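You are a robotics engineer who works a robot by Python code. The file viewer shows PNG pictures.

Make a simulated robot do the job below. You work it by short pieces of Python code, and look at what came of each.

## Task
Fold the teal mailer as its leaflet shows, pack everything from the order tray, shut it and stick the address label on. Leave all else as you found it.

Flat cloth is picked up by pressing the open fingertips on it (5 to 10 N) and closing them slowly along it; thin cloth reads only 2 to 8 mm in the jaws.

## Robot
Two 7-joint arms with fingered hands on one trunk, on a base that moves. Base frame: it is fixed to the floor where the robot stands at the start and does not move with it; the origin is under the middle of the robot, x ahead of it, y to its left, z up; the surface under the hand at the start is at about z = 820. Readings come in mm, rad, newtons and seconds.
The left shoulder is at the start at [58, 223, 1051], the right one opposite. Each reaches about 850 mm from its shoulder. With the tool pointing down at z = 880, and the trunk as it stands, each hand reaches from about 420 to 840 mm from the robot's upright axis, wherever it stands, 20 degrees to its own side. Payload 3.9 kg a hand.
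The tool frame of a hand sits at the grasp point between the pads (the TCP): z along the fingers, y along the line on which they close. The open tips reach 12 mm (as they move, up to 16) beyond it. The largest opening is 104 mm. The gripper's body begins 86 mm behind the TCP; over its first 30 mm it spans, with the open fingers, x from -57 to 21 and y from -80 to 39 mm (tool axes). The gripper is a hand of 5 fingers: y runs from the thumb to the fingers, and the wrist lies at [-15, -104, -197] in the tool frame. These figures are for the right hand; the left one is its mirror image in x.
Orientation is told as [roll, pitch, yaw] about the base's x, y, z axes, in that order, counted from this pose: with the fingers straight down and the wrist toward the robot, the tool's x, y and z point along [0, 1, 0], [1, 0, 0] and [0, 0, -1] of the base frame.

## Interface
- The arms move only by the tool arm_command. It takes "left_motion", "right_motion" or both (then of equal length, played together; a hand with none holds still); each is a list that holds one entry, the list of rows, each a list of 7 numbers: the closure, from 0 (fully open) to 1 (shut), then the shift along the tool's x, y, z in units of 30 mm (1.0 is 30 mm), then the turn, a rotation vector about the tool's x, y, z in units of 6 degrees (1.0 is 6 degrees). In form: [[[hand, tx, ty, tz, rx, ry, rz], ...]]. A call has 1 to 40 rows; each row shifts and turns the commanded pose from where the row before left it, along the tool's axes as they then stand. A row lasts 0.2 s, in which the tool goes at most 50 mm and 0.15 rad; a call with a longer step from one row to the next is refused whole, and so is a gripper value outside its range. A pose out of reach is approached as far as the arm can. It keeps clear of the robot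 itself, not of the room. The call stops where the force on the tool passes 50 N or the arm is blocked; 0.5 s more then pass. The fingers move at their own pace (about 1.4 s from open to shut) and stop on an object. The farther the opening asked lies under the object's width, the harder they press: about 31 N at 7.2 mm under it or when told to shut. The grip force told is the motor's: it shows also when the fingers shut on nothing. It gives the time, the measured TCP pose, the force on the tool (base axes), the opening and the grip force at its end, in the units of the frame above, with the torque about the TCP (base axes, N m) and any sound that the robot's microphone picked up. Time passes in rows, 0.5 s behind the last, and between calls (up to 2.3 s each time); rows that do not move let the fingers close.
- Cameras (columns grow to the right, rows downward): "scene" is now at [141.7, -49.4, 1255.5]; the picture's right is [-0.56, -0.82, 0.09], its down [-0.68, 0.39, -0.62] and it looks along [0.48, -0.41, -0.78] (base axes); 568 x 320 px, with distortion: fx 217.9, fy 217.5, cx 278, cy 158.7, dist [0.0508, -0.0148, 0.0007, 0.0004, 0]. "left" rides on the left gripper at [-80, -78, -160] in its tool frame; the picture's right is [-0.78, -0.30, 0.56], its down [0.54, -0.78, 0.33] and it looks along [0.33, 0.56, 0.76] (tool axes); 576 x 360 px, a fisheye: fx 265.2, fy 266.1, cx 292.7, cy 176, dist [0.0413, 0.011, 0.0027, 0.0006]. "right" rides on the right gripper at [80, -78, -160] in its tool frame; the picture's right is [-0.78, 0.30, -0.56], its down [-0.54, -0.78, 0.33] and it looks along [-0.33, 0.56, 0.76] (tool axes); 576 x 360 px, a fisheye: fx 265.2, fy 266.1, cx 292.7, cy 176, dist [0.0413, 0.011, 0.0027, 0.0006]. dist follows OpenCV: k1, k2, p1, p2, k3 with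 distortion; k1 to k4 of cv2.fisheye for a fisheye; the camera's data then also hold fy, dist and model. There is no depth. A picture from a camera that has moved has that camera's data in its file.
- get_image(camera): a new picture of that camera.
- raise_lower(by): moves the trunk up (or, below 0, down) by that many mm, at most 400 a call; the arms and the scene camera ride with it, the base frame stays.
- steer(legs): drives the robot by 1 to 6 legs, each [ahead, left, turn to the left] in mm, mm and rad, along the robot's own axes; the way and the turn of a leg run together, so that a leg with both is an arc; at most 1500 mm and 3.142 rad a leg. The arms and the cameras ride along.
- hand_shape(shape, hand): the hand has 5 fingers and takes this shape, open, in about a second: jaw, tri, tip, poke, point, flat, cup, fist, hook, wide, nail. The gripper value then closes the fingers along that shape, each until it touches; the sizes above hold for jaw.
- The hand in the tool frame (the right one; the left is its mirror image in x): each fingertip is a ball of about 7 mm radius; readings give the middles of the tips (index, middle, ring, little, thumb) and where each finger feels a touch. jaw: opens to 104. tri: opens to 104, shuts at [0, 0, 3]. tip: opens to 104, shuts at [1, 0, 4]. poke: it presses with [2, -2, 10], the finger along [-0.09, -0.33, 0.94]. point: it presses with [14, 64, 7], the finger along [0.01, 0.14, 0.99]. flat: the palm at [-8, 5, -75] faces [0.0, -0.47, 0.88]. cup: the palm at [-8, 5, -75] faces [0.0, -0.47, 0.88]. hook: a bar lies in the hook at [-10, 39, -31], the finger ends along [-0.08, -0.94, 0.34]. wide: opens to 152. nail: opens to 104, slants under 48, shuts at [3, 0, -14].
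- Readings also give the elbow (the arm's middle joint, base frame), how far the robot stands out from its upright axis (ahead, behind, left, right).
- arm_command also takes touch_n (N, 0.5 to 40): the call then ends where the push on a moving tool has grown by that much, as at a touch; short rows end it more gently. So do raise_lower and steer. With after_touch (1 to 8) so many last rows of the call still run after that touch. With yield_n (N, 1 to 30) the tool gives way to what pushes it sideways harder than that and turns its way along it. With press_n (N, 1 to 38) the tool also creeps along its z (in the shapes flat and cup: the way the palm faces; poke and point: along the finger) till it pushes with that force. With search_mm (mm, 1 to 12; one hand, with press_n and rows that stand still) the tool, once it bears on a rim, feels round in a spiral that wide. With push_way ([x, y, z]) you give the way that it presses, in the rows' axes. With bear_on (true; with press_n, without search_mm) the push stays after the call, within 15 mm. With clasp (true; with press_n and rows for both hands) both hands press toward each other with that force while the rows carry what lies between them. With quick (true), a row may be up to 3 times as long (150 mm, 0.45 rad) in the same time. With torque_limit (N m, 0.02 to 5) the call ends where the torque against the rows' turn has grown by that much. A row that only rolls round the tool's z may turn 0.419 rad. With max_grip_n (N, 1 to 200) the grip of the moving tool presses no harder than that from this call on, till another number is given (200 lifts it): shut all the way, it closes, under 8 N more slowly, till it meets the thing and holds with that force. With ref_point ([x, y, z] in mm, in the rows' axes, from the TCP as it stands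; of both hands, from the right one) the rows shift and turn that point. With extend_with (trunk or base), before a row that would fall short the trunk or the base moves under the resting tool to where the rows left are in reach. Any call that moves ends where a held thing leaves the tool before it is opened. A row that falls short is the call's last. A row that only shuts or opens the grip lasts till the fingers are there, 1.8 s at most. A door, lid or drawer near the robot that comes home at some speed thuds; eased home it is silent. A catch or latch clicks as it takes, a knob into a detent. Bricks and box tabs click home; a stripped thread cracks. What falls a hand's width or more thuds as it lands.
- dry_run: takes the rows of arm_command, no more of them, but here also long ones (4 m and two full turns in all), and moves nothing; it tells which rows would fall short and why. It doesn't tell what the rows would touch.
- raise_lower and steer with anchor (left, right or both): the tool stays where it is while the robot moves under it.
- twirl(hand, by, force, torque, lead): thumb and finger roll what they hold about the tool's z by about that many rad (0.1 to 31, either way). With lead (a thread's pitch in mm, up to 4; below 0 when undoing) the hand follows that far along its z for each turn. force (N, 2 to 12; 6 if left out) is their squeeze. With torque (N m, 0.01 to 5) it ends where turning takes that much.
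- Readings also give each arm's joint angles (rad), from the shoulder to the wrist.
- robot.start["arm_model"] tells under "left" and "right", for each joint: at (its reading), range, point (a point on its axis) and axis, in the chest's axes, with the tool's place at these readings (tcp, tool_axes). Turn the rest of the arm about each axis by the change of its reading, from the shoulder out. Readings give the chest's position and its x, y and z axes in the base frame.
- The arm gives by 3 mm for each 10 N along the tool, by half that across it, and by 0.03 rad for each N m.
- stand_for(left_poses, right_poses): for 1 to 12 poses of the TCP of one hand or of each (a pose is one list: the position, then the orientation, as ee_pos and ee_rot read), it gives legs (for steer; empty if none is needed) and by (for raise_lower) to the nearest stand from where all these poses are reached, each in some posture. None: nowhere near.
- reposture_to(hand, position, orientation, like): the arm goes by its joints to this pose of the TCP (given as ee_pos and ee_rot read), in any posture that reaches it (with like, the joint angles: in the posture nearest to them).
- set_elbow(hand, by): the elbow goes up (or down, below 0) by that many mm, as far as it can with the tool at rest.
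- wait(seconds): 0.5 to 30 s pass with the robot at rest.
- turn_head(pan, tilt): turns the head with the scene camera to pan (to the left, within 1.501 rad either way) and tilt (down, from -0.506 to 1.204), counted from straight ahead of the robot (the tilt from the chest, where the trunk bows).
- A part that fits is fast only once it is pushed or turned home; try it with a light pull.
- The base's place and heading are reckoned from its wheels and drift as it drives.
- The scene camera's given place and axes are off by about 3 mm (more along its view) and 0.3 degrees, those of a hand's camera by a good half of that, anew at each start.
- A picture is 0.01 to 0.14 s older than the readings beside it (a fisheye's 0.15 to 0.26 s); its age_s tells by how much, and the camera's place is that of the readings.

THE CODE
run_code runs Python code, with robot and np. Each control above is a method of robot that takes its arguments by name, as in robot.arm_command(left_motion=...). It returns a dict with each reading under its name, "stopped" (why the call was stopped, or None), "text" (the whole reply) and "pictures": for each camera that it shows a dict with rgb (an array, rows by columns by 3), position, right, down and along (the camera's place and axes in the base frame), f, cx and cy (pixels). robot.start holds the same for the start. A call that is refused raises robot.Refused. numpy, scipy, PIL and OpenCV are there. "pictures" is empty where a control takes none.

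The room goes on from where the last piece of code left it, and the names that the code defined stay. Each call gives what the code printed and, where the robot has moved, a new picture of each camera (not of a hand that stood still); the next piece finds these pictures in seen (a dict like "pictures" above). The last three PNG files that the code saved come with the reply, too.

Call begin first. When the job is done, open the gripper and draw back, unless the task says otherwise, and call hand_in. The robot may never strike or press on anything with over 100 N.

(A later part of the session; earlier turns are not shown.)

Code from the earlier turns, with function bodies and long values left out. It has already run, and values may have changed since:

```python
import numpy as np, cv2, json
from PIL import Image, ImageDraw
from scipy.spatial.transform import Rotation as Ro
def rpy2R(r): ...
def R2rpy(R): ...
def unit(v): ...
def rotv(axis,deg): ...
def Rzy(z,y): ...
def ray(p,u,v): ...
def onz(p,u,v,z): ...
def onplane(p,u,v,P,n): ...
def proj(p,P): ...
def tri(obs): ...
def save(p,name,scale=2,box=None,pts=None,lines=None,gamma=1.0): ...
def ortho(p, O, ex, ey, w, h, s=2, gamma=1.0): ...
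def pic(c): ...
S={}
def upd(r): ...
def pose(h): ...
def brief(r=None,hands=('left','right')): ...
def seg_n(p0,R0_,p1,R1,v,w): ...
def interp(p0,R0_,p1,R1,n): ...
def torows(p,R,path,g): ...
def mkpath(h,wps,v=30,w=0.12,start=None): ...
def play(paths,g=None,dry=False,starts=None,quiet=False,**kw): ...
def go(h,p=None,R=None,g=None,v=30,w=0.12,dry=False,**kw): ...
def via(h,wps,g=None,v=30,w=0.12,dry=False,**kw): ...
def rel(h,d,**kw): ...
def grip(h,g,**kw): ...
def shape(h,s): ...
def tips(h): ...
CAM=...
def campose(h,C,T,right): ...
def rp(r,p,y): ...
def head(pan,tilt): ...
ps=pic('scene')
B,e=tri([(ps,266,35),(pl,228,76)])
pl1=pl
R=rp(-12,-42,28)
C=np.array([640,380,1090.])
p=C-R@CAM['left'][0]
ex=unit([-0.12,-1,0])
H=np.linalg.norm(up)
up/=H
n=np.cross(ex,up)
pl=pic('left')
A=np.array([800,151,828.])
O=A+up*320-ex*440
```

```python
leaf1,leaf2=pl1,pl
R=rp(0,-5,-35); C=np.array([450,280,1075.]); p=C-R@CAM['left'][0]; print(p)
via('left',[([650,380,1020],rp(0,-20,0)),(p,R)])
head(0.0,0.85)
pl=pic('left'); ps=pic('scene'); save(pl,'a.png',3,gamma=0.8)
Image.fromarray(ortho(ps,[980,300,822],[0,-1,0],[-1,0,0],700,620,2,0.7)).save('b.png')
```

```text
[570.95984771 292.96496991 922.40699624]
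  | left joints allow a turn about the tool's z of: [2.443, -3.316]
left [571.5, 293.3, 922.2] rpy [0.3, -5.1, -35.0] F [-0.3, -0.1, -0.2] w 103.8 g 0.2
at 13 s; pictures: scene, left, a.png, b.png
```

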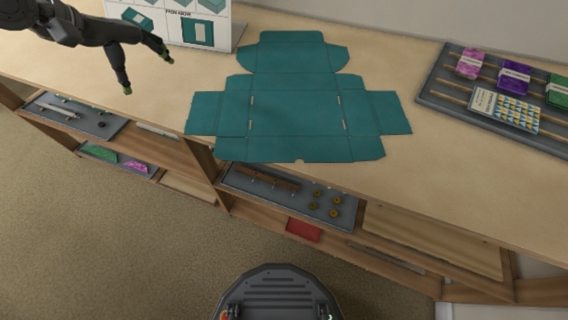

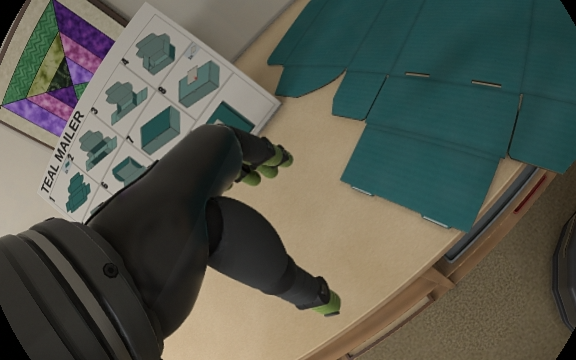

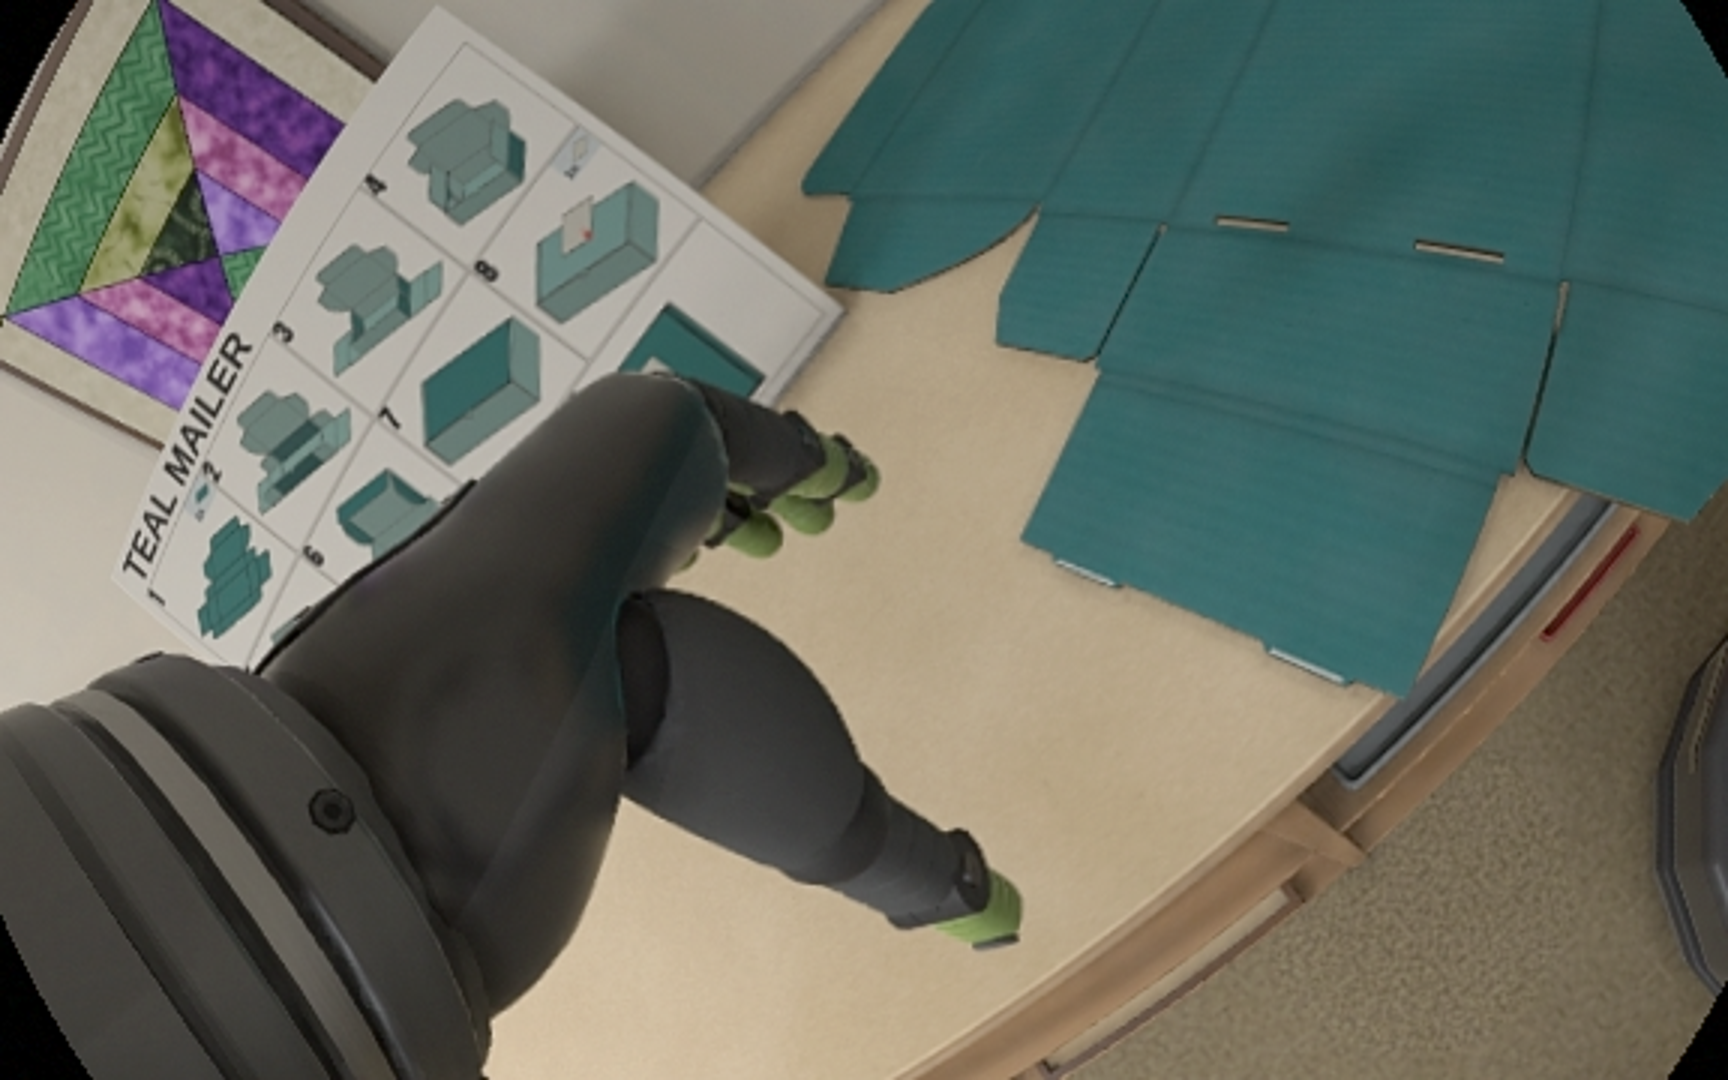

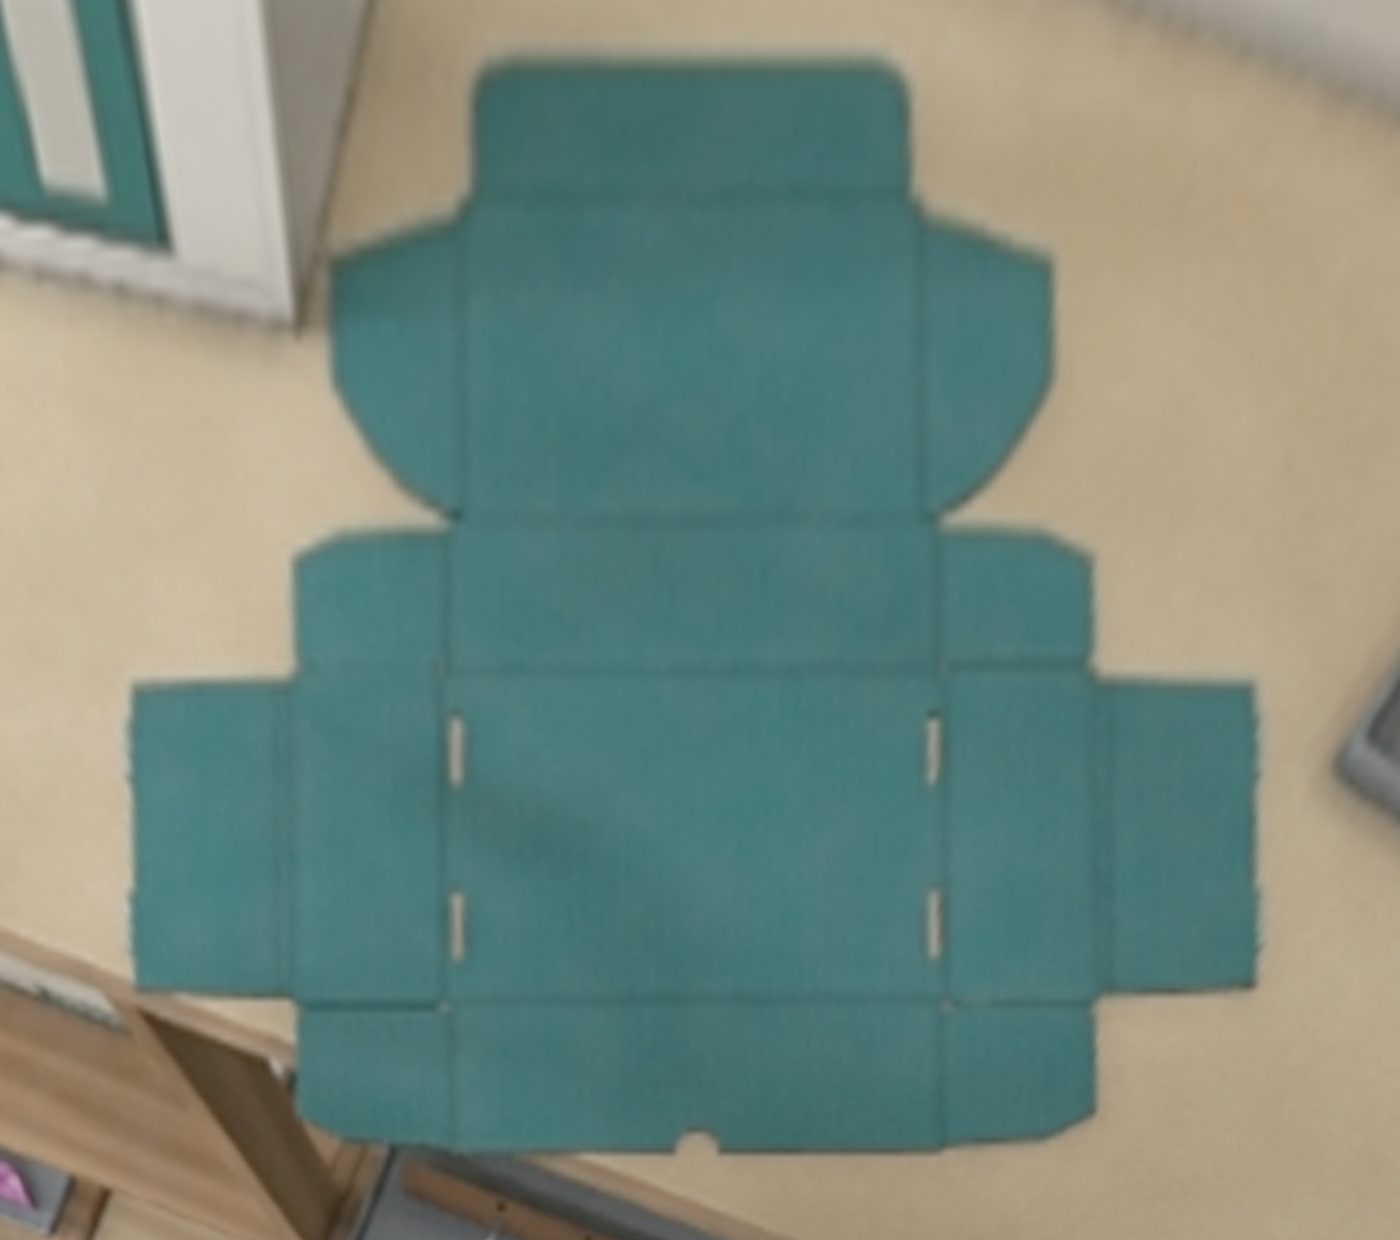

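```python
def fromortho(p,O,ex,ey,s,i,j):
    return proj(p,np.array(O,float)+np.array(ex)*i/s+np.array(ey)*j/s)[0]
pairs={'LinnerBack':((133,686),(1022,540)),'LinnerFront':((135,988),(1406,696)),'LearBack':((294,560),(997,343)),'Llidflap':((330,263),(826,286)),'LearFront':((298,1110),(1690,520)),'slotA':((456,712),(1217,221)),'slotB':((458,961),(1503,258))}
for k,(a,b) in pairs.items():
    u,v=fromortho(ps,[980,300,822],[0,-1,0],[-1,0,0],2,*a)
    print(k,*tri([(ps,u,v),(pl,(b[0]+.5)/3-.5,(b[1]+.5)/3-.5)]))
ps0=ps; pl0=pl
R=rp(0,0,-25); C=np.array([400,-480,1180.]); p=C-R@CAM['right'][0]; print(p)
print(R@CAM['right'][1])
go('right',p,R,dry=True)
```

```text
LinnerBack [627.97312474 231.0643476  826.80835853] [2.560060902116343, 2.5600609021163487]
LinnerFront [477.47720333 229.52893787 829.9275308 ] [2.5286887343166846, 2.5286887343167934]
LearBack [691.26075729 151.35009257 826.34604844] [1.9580490190731923, 1.9580490190729818]
Llidflap [839.23521934 133.48989534 825.20258183] [2.080558838969895, 2.0805588389697607]
LearFront [416.22878456 149.91554524 830.73372989] [3.5601586946778387, 3.5601586946778565]
slotA [612.94020467  71.48787299 828.16646578] [2.9328154712478023, 2.9328154712478365]
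slotB [493.3226129   70.65438503 827.41171954] [1.5041249029822212, 1.5041249029823156]
[ 436.88254645 -585.46884738 1020.        ]
[[-0.05774991 -0.93513394  0.36806833]
 [-0.83370555 -0.15976396 -0.5357478 ]
 [ 0.56       -0.33       -0.76      ]]
every row is in reach
right fingertips at the last pose, as now bent (base frame): [[493.0, -605.0, 1018.0], [486.0, -621.0, 1017.0], [479.0, -636.0, 1021.0], [471.0, -649.0, 1040.0], [384.0, -561.0, 1019.0]]
at 13 s; pictures: scene
```

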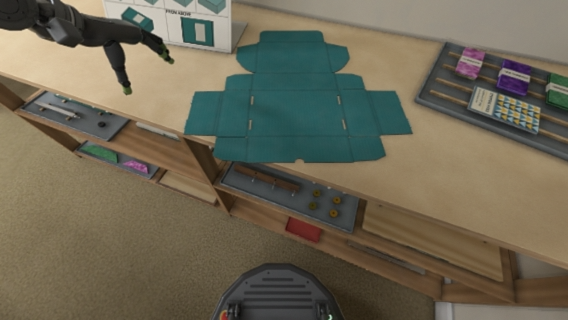

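```python
go('right',[470,-640,1030],rp(0,-5,-25))
head(-0.85,0.7)
pr=pic('right'); ps=pic('scene'); save(pr,'a.png',3,gamma=0.8); save(ps,'b.png',3,gamma=0.8)
pr_t1,ps_t1=pr,ps
```

```text
| right joints allow a turn about the tool's z of: [2.269, -1.222]
right [472.0, -641.3, 1029.2] rpy [0.1, -5.0, -25.0] F [0.5, -0.1, 0.7] w 103.8 g 0.1
at 17 s; pictures: scene, right, a.png, b.png
```

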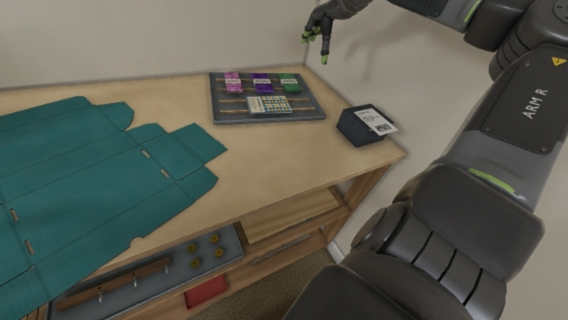

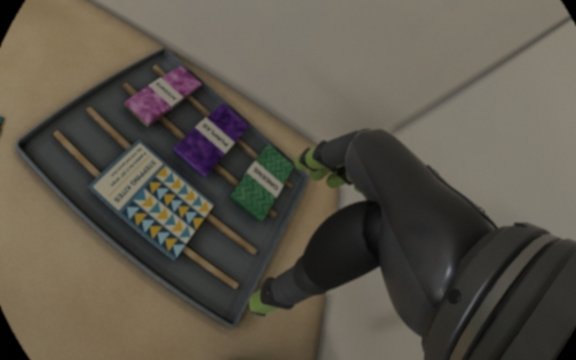

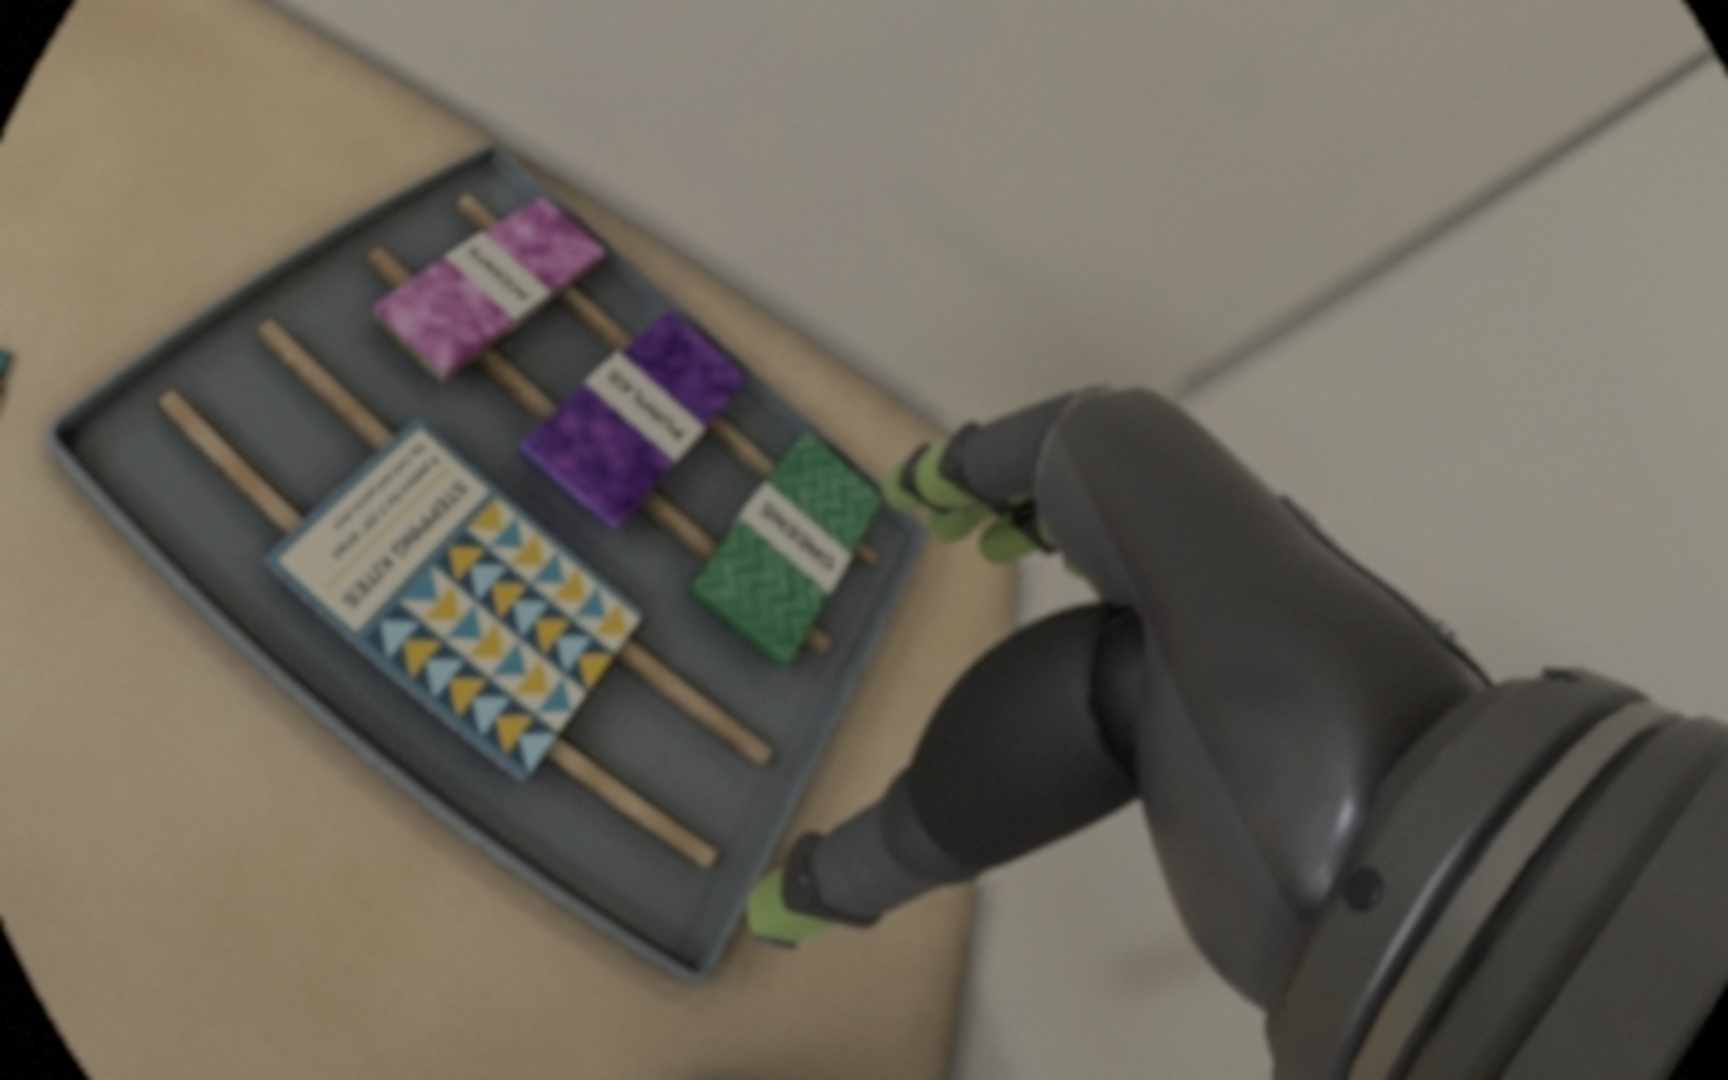

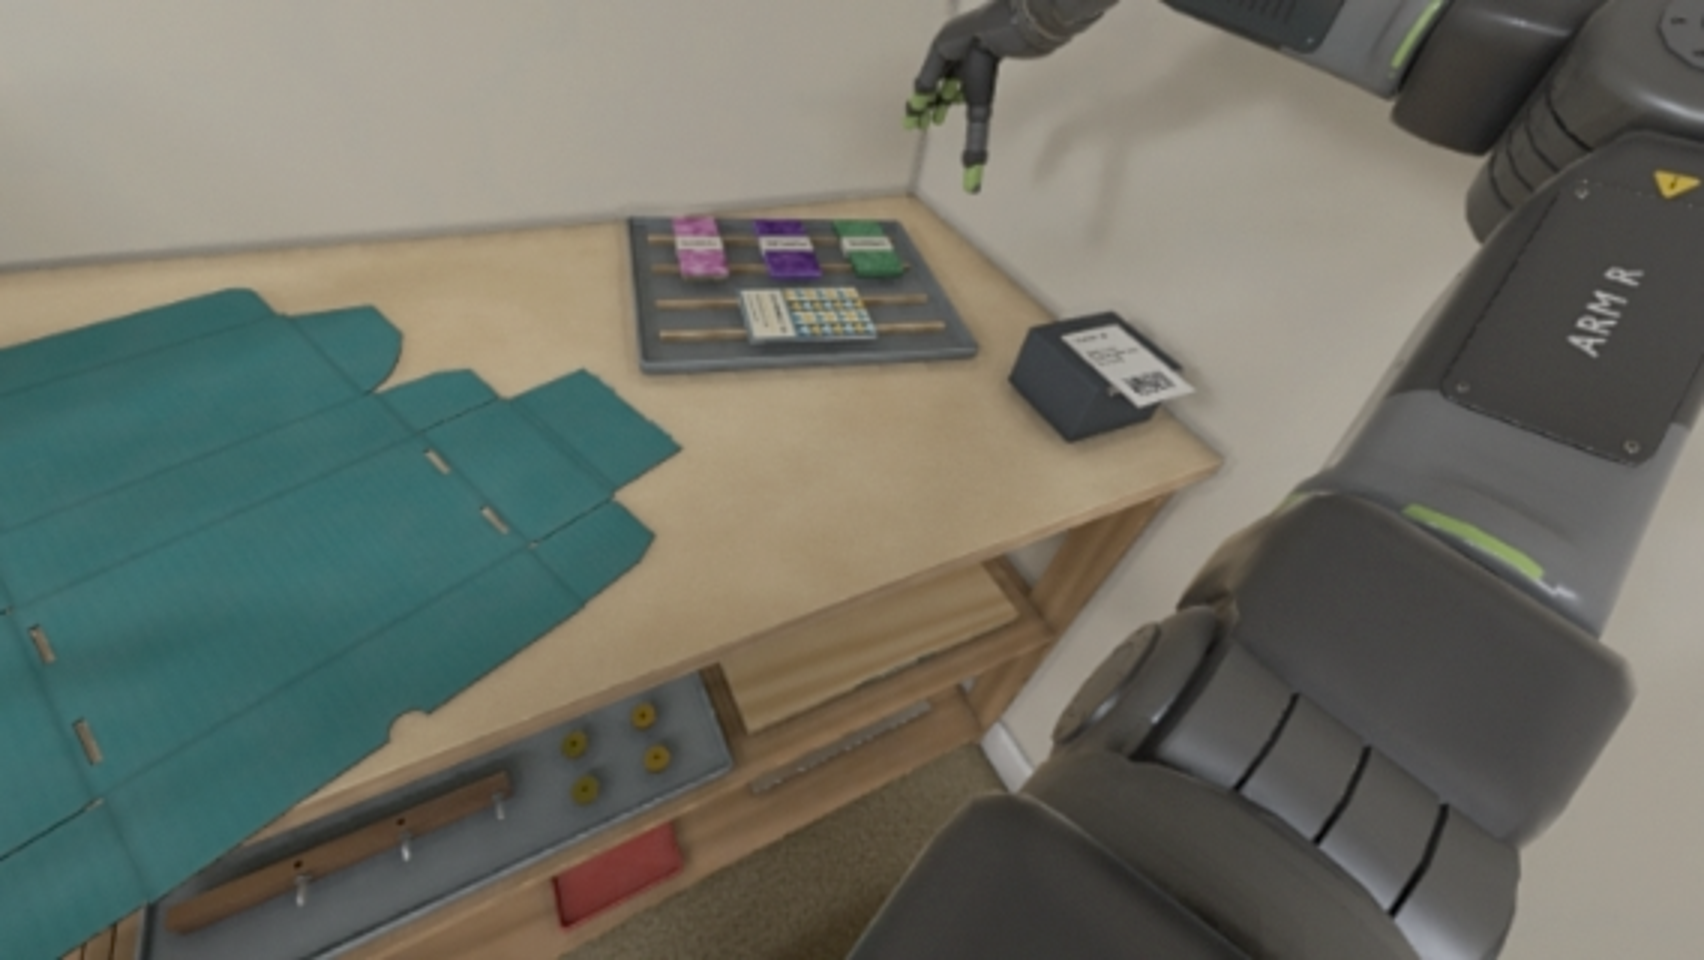

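```python
go('right',[430,-200,1050],rp(0,0,75))
head(-0.55,0.5)
ims=[];
for s in ['jaw','point','poke','flat','nail','hook','fist','tip']:
    r=shape('right',s); print(s,S['right_fingertips'],S['right_width'])
    p=pic('scene'); q=pic('right')
    ims.append(np.hstack([p['rgb'][20:260,150:430],q['rgb'][100:340,200:480]]))
im=np.vstack([np.hstack(ims[i:i+2]) for i in range(0,8,2)])
Image.fromarray(im).resize((im.shape[1]*3//2,im.shape[0]*3//2),Image.BICUBIC).save('a.png')
```

```text
| right joints allow a turn about the tool's z of: [2.443, -1.571]
right [432.5, -198.8, 1051.6] rpy [0.2, 0.1, 74.9] F [-0.4, -0.2, -0.5] w 103.8 g 0.2
jaw [[5.8, 57.5, 2.7], [-11.4, 58.6, 3.7], [-28.5, 59.4, 0.1], [-42.9, 56.9, -18.6], [0.6, -58.8, 1.9]] 103.8
point [[12.9, 66.2, -1.1], [-9.1, -7.0, -54.8], [-24.9, -10.6, -56.3], [-38.3, -10.0, -61.7], [18.8, 32.5, -27.2]] 0.0
poke [[1.7, 5.4, 5.5], [-9.0, -3.9, -41.5], [-24.6, -7.0, -49.4], [-38.1, -9.2, -55.7], [11.3, 0.9, -40.0]] 0.0
flat [[11.3, 95.4, -21.9], [-11.2, 102.5, -15.8], [-32.2, 89.2, -15.3], [-56.2, 69.5, -30.4], [44.3, 53.7, -44.8]] 95.9
nail [[0.1, 57.6, 2.5], [-9.5, -3.4, -44.8], [-24.4, -8.2, -48.7], [-37.5, -9.6, -55.6], [9.2, -53.0, 4.4]] 99.3
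hook [[7.8, 34.5, -15.4], [-10.8, 39.7, -8.0], [-27.8, 31.8, -14.9], [-48.9, 24.7, -27.8], [49.3, 49.0, -41.8]] 39.9
fist [[4.9, -5.7, -55.4], [-9.7, -8.2, -51.8], [-25.2, -10.9, -56.3], [-38.2, -9.8, -60.8], [21.1, 22.1, -19.4]] 0.1
tip [[0.1, 51.9, 3.8], [-8.9, -4.1, -48.7], [-25.0, -9.4, -57.5], [-36.4, -9.6, -63.3], [3.0, -57.5, 3.1]] 94.8
at 32 s; pictures: scene, right, a.png
```

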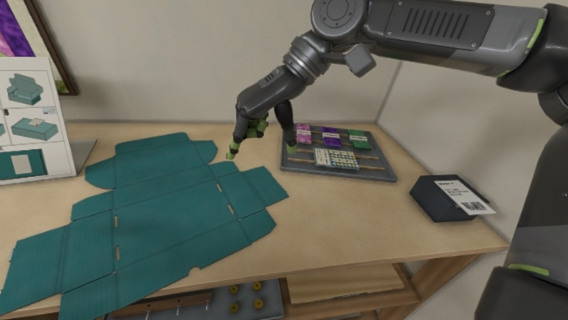

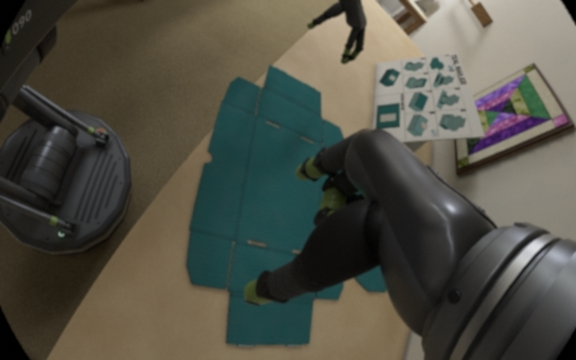

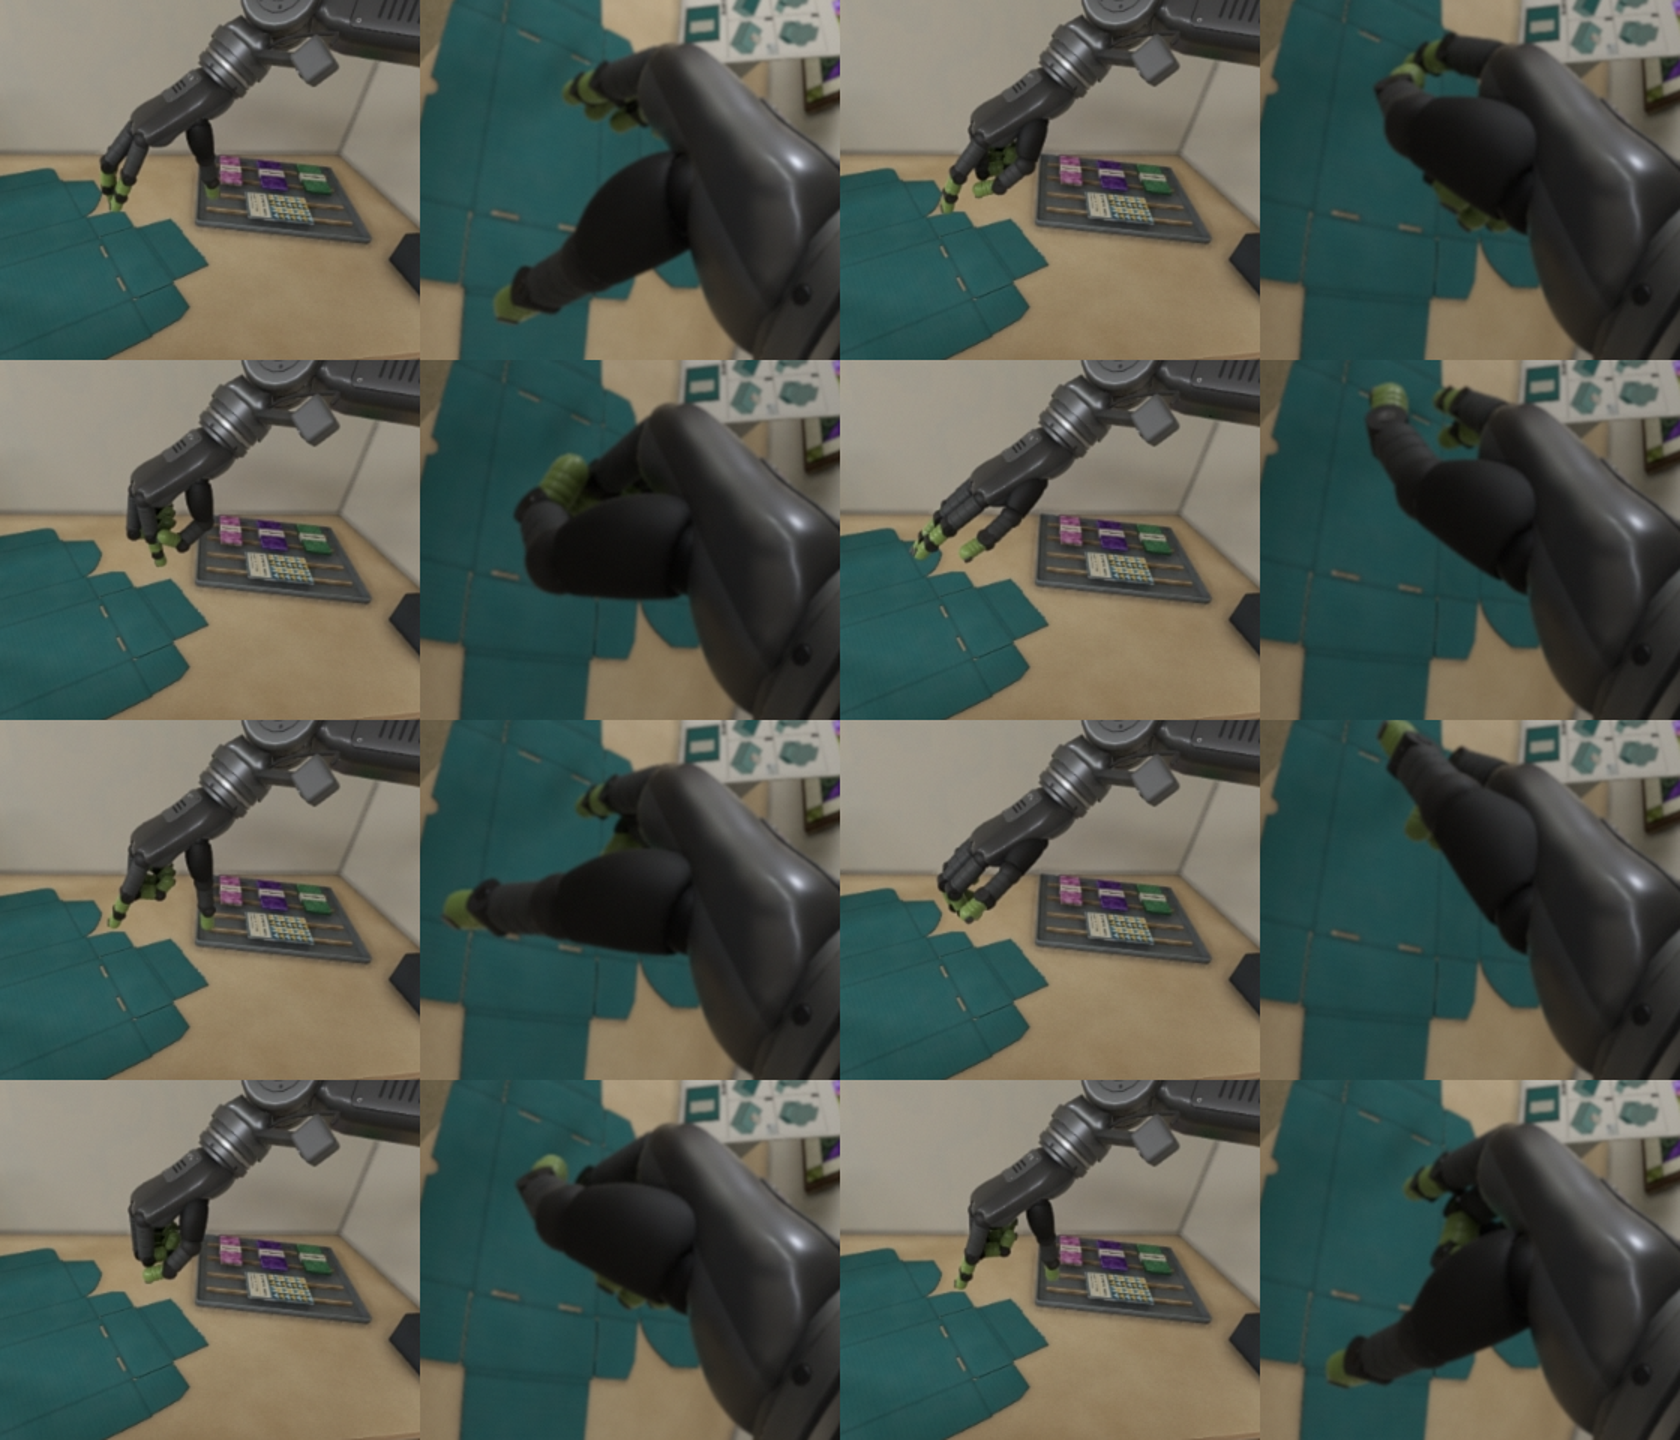

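```python
shape('left','nail'); ims=[]
for g in [0,0.4,0.55,0.7,0.85,1.0]:
    grip('left',g,quiet=True); print(g,S['left_width'],S['left_fingertips'][0],S['left_fingertips'][4])
    p=pic('left'); ims.append(cv2.resize((255*(p['rgb'][120:330,230:400]/255.)**0.7).astype(np.uint8),None,fx=3,fy=3,interpolation=cv2.INTER_CUBIC))
Image.fromarray(np.vstack([np.hstack(ims[:3]),np.hstack(ims[3:])])).save('a.png')
grip('left',0.6,quiet=True)
```

```text
0 103.9 [-0.7, 57.3, 1.7] [-0.1, -60.1, 1.5]
0.4 64.9 [0.2, 33.1, -0.6] [-0.7, -32.8, -1.8]
0.55 45.8 [-1.2, 30.3, -14.0] [-0.7, -29.9, -15.2]
0.7 31.3 [-2.1, 23.5, -14.4] [-1.4, -22.9, -15.1]
0.85 15.8 [-2.3, 14.4, -13.9] [-3.1, -15.8, -15.0]
1.0 0.0 [-4.3, 5.4, -12.7] [-1.6, -7.4, -14.3]
at 42 s; pictures: scene, left, a.png
```

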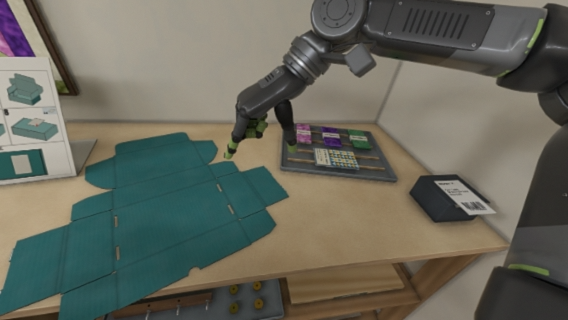

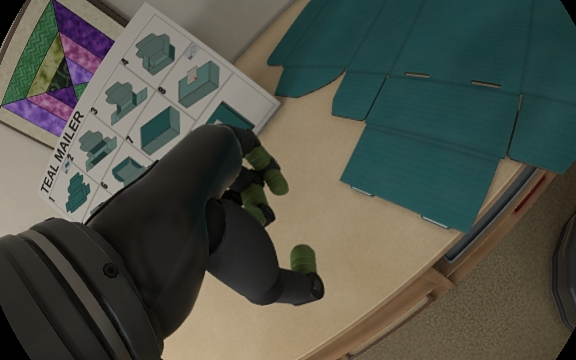

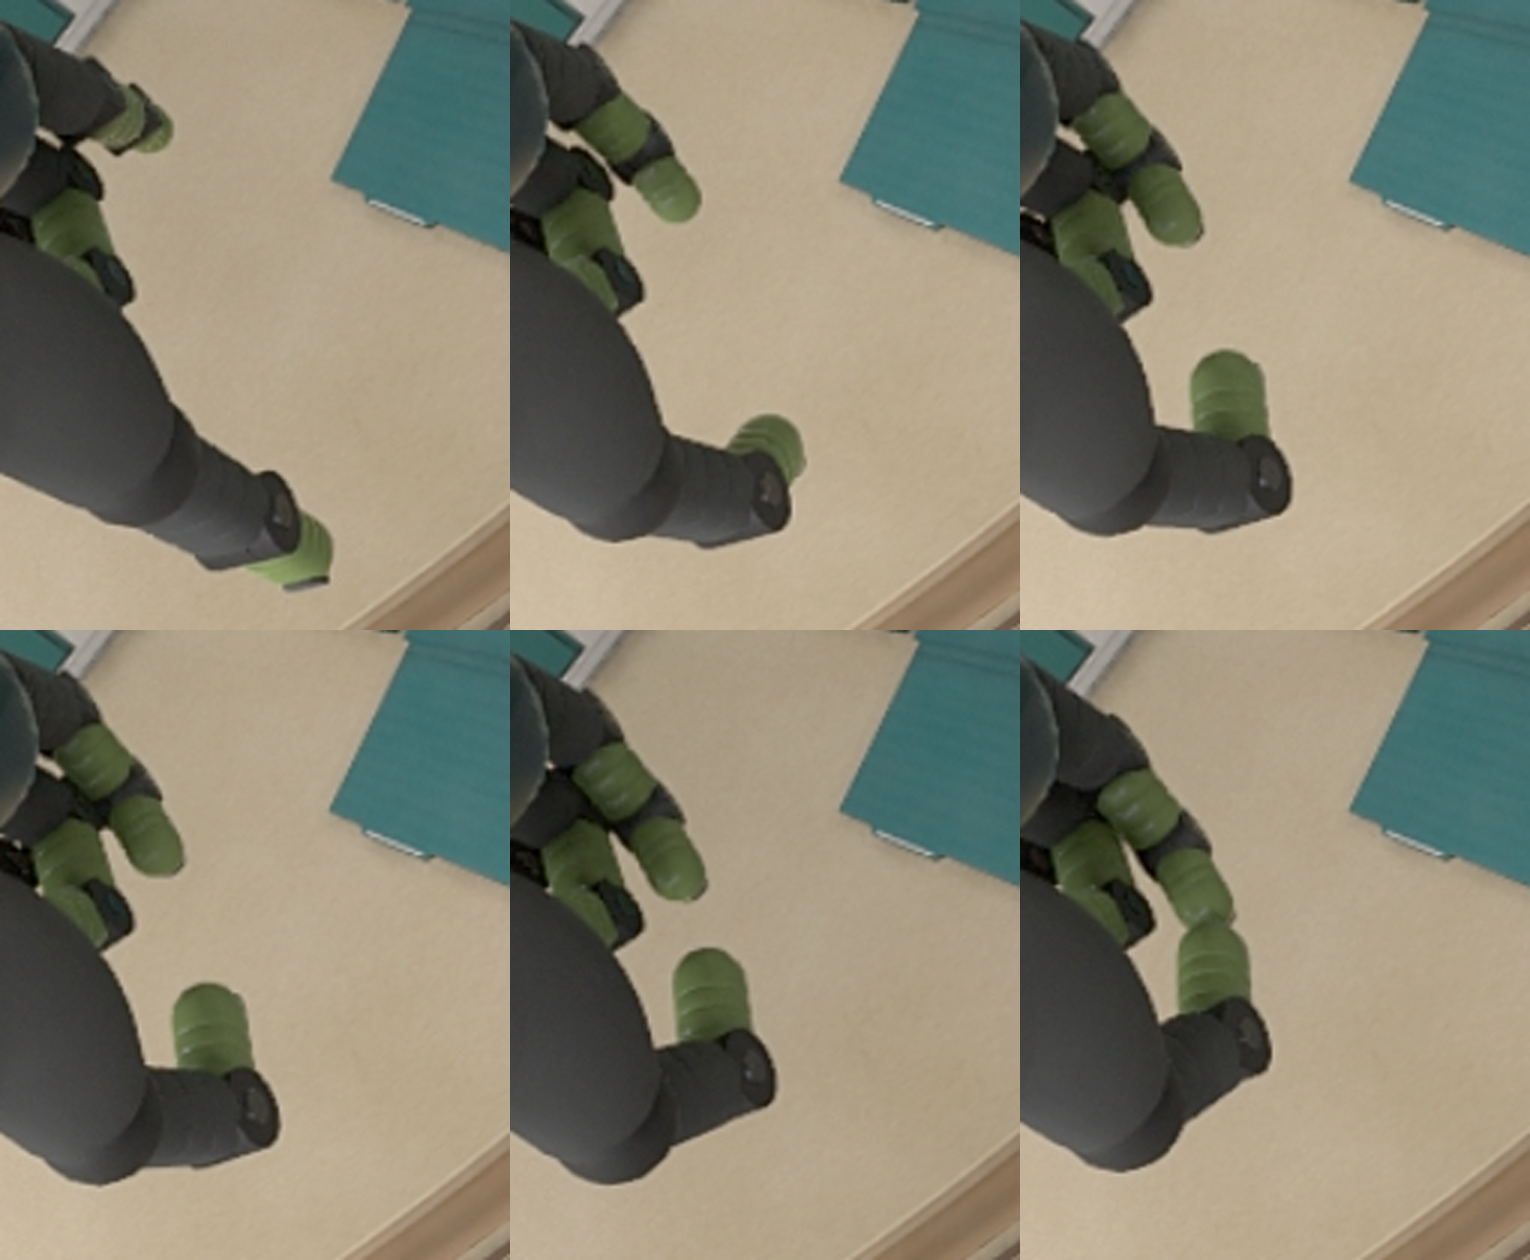

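```python
shape('right','poke'); head(-0.1,0.85)
R=rp(0,0,60)
def touch(h,d,n=2.0,v=4,**kw):
    return rel(h,d,v=v,touch_n=n,**kw)
for xy in [(430,-320),(560,-60)]:
    via('right',[([xy[0],xy[1],900],R),([xy[0],xy[1],848],R)],quiet=True)
    r=touch('right',[0,0,-30],n=2.5,v=2)
    print(tips('right').round(1)[0],S['right_fingertips'][0])
    r=upd(robot.wait(seconds=0.5)); brief(r,['right'])
    rel('right',[0,0,60],quiet=True)
print(r['text'])
```

```text
STOPPED: stopped in row 12 (right hand): the force on the tool changed by as much as was asked; the commanded pose now lies on the row's line, as far along as the tool got
  | right_touch: [[4.6, 4.6, 10.8], -, -, -, -]
  | right joints allow a turn about the tool's z of: [0.524, -2.793]
  | stopped in row 12 (right hand): the force on the tool changed by as much as was asked; the commanded pose now lies on the row's line, as far along as the tool got
right [428.8, -320.5, 831.0] rpy [0.1, 0.2, 60.1] F [1.4, -0.3, 1.6] w 0.2 g 0.0
[ 427.2 -319.3  827.8] [2.0, 0.3, 3.2]
  | left_mean force: [-0.23, 0.09, 0.04]
  | right_mean force: [0.55, 0.17, 1.59]
  | right_touch: [[5.4, 2.6, 11.3], -, -, -, -]
right [428.8, -320.5, 831.1] rpy [0.1, 0.2, 60.1] F [1.5, 0.0, 1.8] w 0.2 g 0.1
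STOPPED: stopped in row 11 (right hand): the force on the tool changed by as much as was asked; the commanded pose now lies on the row's line, as far along as the tool got
  | right_touch: [[5.0, 3.4, 10.9], -, -, -, -]
  | right joints allow a turn about the tool's z of: [0.349, 0.0]
  | stopped in row 11 (right hand): the force on the tool changed by as much as was asked; the commanded pose now lies on the row's line, as far along as the tool got
right [559.7, -60.2, 833.3] rpy [0.0, -0.2, 60.0] F [-0.4, -0.5, 1.1] w 0.2 g 0.0
[557.9 -59.6 830. ] [1.8, -0.4, 3.3]
  | left_mean force: [0.25, 0.41, 0.12]
  | right_mean force: [-0.48, 0.06, 1.42]
right [559.9, -60.5, 832.8] rpy [0.0, -0.2, 60.0] F [-0.8, 0.9, 0.2] w 0.2 g 0.1
clock: 57.4
left_ee_pos: [572.7, 292.8, 920.8]
left_ee_rot: [0.005, -0.089, -0.61]
left_contact_force: [-0.6, -1.1, 0.1]
left_mean force: [0.25, 0.41, 0.12]
left_ft_torque: [0.01, 0.0, 0.03]
left_width: 41.5
left_grasp_force: 0.0
left_shape: nail
left_fingertips: [[-2.3, 27.3, -13.7], [8.9, -4.4, -47.3], [24.9, -7.2, -54.4], [36.4, -7.4, -62.4], [-0.5, -29.3, -14.3]]
left_joint angles: [1.71, 1.131, -1.356, 1.681, 1.623, -1.028, -0.072]
left_elbow: [213.9, 513.0, 1053.5]
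right_ee_pos: [559.9, -60.5, 832.8]
right_ee_rot: [0.0, -0.003, 1.048]
right_contact_force: [-0.8, 0.9, 0.2]
right_mean force: [-0.48, 0.06, 1.42]
right_ft_torque: [0.01, 0.0, 0.0]
right_width: 0.2
right_grasp_force: 0.1
right_shape: poke
right_fingertips: [[2.4, -0.6, 3.1], [-8.5, -4.2, -47.4], [-24.4, -7.5, -54.6], [-36.5, -9.2, -62.3], [7.1, -4.4, -41.1]]
right_joint angles: [-1.164, 2.56, 1.157, 1.611, 1.857, -0.642, -0.141]
right_elbow: [336.7, -390.2, 1110.8]
trunk travel left (down, up): [-177.0, 215.0]
robot x, y, heading: [-1.9, -1.3, -0.002]
stands out: [627.0, 423.0, 581.0, 464.0]
chest position: [20.4, 1.1, 1058.3]
chest axes: [[0.9861, -0.0002, -0.1664], [0.0, 1.0, -0.001], [0.1664, 0.001, 0.9861]]
head pan, tilt: [-0.101, 0.848]
at 59 s; pictures: scene, right
```

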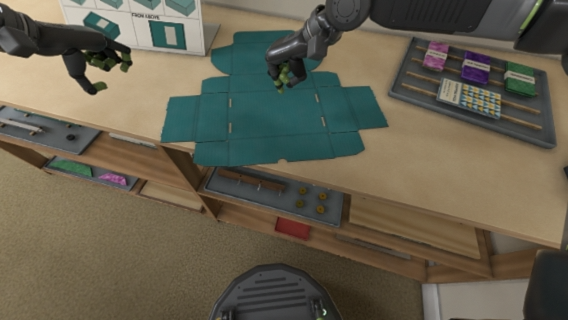

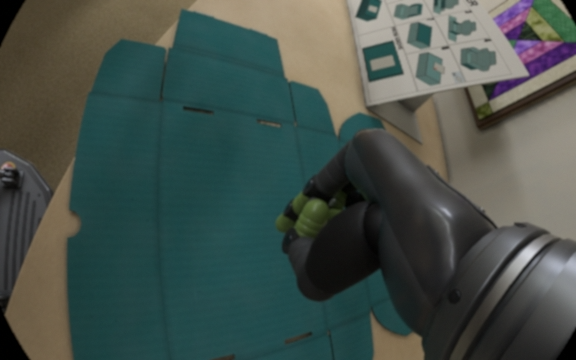

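```python
src = r'''
from scipy.optimize import least_squares
AM={h:{k:np.array(v,float) for k,v in robot.start['arm_model'][h].items() if k!='slides'} for h in('left','right')}
def rodr(a,t):
    K=np.array([[0,-a[2],a[1]],[a[2],0,-a[0]],[-a[1],a[0],0]]); return np.eye(3)+np.sin(t)*K+(1-np.cos(t))*K@K
def fk(h,q,chest=None):
    m=AM[h]; cp,cR=chest if chest else (np.array(S['chest position']),np.array(S['chest axes']).T)
    R=cR.copy(); t=cp.copy(); pts=[]; axs=[]
    for i in range(7):
        pts.append(R@m['point'][i]+t); a=unit(m['axis'][i]); axs.append(R@a)
        Ri=rodr(a,q[i]-m['at'][i]); t=t+R@(m['point'][i]-Ri@m['point'][i]); R=R@Ri
    return R@m['tcp']+t, R@m['tool_axes'].T, np.array(pts), np.array(axs)
def ik(h,p,R,q0,chest=None,wm=0.02,it=60):
    lo,hi=AM[h]['range'].T; q=np.clip(np.array(q0,float),lo+.01,hi-.01); mid=(lo+hi)/2; half=(hi-lo)/2
    for k in range(it):
        P,Q,pts,axs=fk(h,q,chest)
        e=np.r_[(p-P)/300,Ro.from_matrix(R@Q.T).as_rotvec()]
        J=np.vstack([np.cross(axs,P-pts).T/300,axs.T])
        Jp=J.T@np.linalg.inv(J@J.T+2e-3*np.eye(6))
        u=(q-mid)/half; gq=-wm*10*u**5/half*(k<it-12)
        dq=Jp@e+(np.eye(7)-Jp@J)@gq
        n=np.abs(dq).max()
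        if n>0.4: dq*=0.4/n
        q=np.clip(q+dq,lo+.01,hi-.01)
    P,Q,pts,axs=fk(h,q,chest)
    err=np.linalg.norm(p-P)+300*np.linalg.norm(Ro.from_matrix(R@Q.T).as_rotvec())
    return q,err,np.min(np.minimum(q-lo,hi-q)),pts
def iks(h,p,R,n=14,chest=None,show=True):
    lo,hi=AM[h]['range'].T; rng=np.random.default_rng(0); out=[]
    for k in range(n):
        q0=S[h+'_joint angles'] if k==0 else lo+(hi-lo)*(0.15+0.7*rng.random(7))
        q,e,m,pts=ik(h,np.array(p,float),R,q0,chest)
        if e<3 and not any(np.abs(q-o[0]).max()<0.5 for o in out): out.append((q,m,pts[3]))
    out.sort(key=lambda o:-o[1])
    if show:
        for q,m,el in out: print('  ',q.round(2).tolist(),'margin %.2f'%m,'elbow',el.round().tolist())
    return out
def repost(h,p,R,like=None):
    kw={} if like is None else {'like':[float(x) for x in like]}
    r=upd(robot.reposture_to(hand=h,position=[float(x) for x in p],orientation=R2rpy(R).tolist(),**kw)); brief(r,[h]); print(S[h+'_joint angles'],S[h+'_elbow']); return r
def touch(h,d,n=2.0,v=4,**kw): return rel(h,d,v=v,touch_n=n,**kw)
'''
open('h3.py','w').write(src); exec(src)
for h in('left','right'):
    P,Q,pts,_=fk(h,S[h+'_joint angles']); print(P.round(1),S[h+'_ee_pos'],pts[3].round(),S[h+'_elbow'],np.abs(Q-pose(h)[1]).max())
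for yaw in (30,60,90):
    print('right',yaw); iks('right',[570,-80,835],rp(0,0,yaw))
for pit,yaw in ((-45,-30),(-60,-30),(-45,-60),(-30,-30),(-45,0)):
    print('left',pit,yaw); iks('left',[380,70,810],rp(0,pit,yaw))
```

```text
[571.8 294.7 921.4] [572.7, 292.7, 920.9] [ 217.  514. 1051.] [213.9, 513.0, 1053.5] 0.0015073785029030493
[559.1 -60.2 895.3] [558.7, -62.7, 893.2] [ 328. -388. 1140.] [323.7, -389.7, 1139.2] 0.0016545106471534917
right 30
   [1.28, 0.56, -1.02, 1.75, -2.21, 1.34, -2.66] margin 0.34 elbow [322.0, -381.0, 937.0]
   [0.89, 0.05, -0.29, 1.75, 0.39, -1.77, -0.05] margin 0.24 elbow [290.0, -233.0, 819.0]
   [0.86, -0.04, -0.2, 1.75, -2.85, 1.8, 2.99] margin 0.01 elbow [285.0, -204.0, 815.0]
right 60
   [1.79, 0.65, -1.72, 1.57, 1.73, -0.82, -0.18] margin 0.85 elbow [331.0, -404.0, 1066.0]
   [1.25, 0.53, -0.89, 1.57, 1.27, -1.32, -0.23] margin 0.68 elbow [322.0, -372.0, 928.0]
   [0.96, 0.05, -0.18, 1.57, 0.69, -1.82, -0.56] margin 0.18 elbow [306.0, -232.0, 836.0]
   [1.09, 0.37, -0.59, 1.57, -2.08, 1.53, 2.83] margin 0.18 elbow [317.0, -328.0, 880.0]
   [1.39, 0.6, -1.12, 1.57, -1.75, 1.17, 2.95] margin 0.05 elbow [326.0, -391.0, 966.0]
   [-1.1, 2.56, 1.05, 1.57, 2.02, -0.6, -0.29] margin 0.01 elbow [332.0, -387.0, 1129.0]
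right 90
   [1.35, 0.45, -0.93, 1.29, -1.55, 1.46, 2.28] margin 0.54 elbow [344.0, -348.0, 949.0]
   [1.99, 0.48, -2.09, 1.29, -0.61, 0.91, 1.97] margin 0.48 elbow [351.0, -357.0, 1118.0]
   [1.27, 0.39, -0.78, 1.29, 1.46, -1.56, -0.87] margin 0.44 elbow [342.0, -331.0, 927.0]
left -45 -30
left -60 -30
   [-0.39, 0.14, -0.2, 2.38, -1.95, 0.3, 2.01] margin 0.13 elbow [-95.0, 267.0, 765.0]
   [0.31, 0.94, -1.14, 2.38, -1.31, -0.76, 1.75] margin 0.13 elbow [97.0, 480.0, 847.0]
   [-0.36, 0.27, -0.27, 2.38, 0.95, -0.17, -0.84] margin 0.13 elbow [-82.0, 307.0, 767.0]
   [1.15, 0.92, -2.09, 2.38, -1.24, -1.28, 1.93] margin 0.13 elbow [232.0, 475.0, 926.0]
   [0.66, 0.99, -1.53, 2.38, 1.85, 0.97, -1.31] margin 0.13 elbow [152.0, 489.0, 878.0]
left -45 -60
   [-0.01, 0.15, 0.06, 2.32, -1.85, 1.17, 2.28] margin 0.19 elbow [21.0, 276.0, 730.0]
   [0.14, 0.89, -0.44, 2.32, -1.75, 0.38, 2.53] margin 0.19 elbow [73.0, 474.0, 837.0]
   [0.02, 0.6, -0.19, 2.32, 1.38, -0.7, -0.73] margin 0.19 elbow [39.0, 408.0, 779.0]
   [1.34, 1.19, -1.86, 2.32, -1.37, -0.3, 2.4] margin 0.19 elbow [185.0, 523.0, 991.0]
   [0.49, 1.12, -0.9, 2.32, 0.96, -0.08, -0.07] margin 0.19 elbow [121.0, 514.0, 907.0]
   [1.77, 1.08, -2.37, 2.32, -1.39, -0.52, 2.51] margin 0.19 elbow [226.0, 508.0, 1042.0]
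   [1.07, 1.21, -1.56, 2.32, 1.82, 0.2, -0.83] margin 0.19 elbow [166.0, 525.0, 967.0]
   [0.54, 1.14, -0.96, 2.32, -2.47, 0.05, -2.9] margin 0.10 elbow [126.0, 516.0, 914.0]
left -30 -30
left -45 0
   [-0.47, -0.21, -0.57, 2.46, -0.88, -0.53, 0.35] margin 0.05 elbow [-116.0, 148.0, 785.0]
   [0.35, 0.48, -1.24, 2.46, -1.02, -1.51, 1.1] margin 0.05 elbow [121.0, 361.0, 759.0]
   [0.33, 0.48, -1.22, 2.46, 2.12, 1.49, -2.06] margin 0.05 elbow [114.0, 359.0, 757.0]
at 59 s; pictures: none, as the robot has not moved
```

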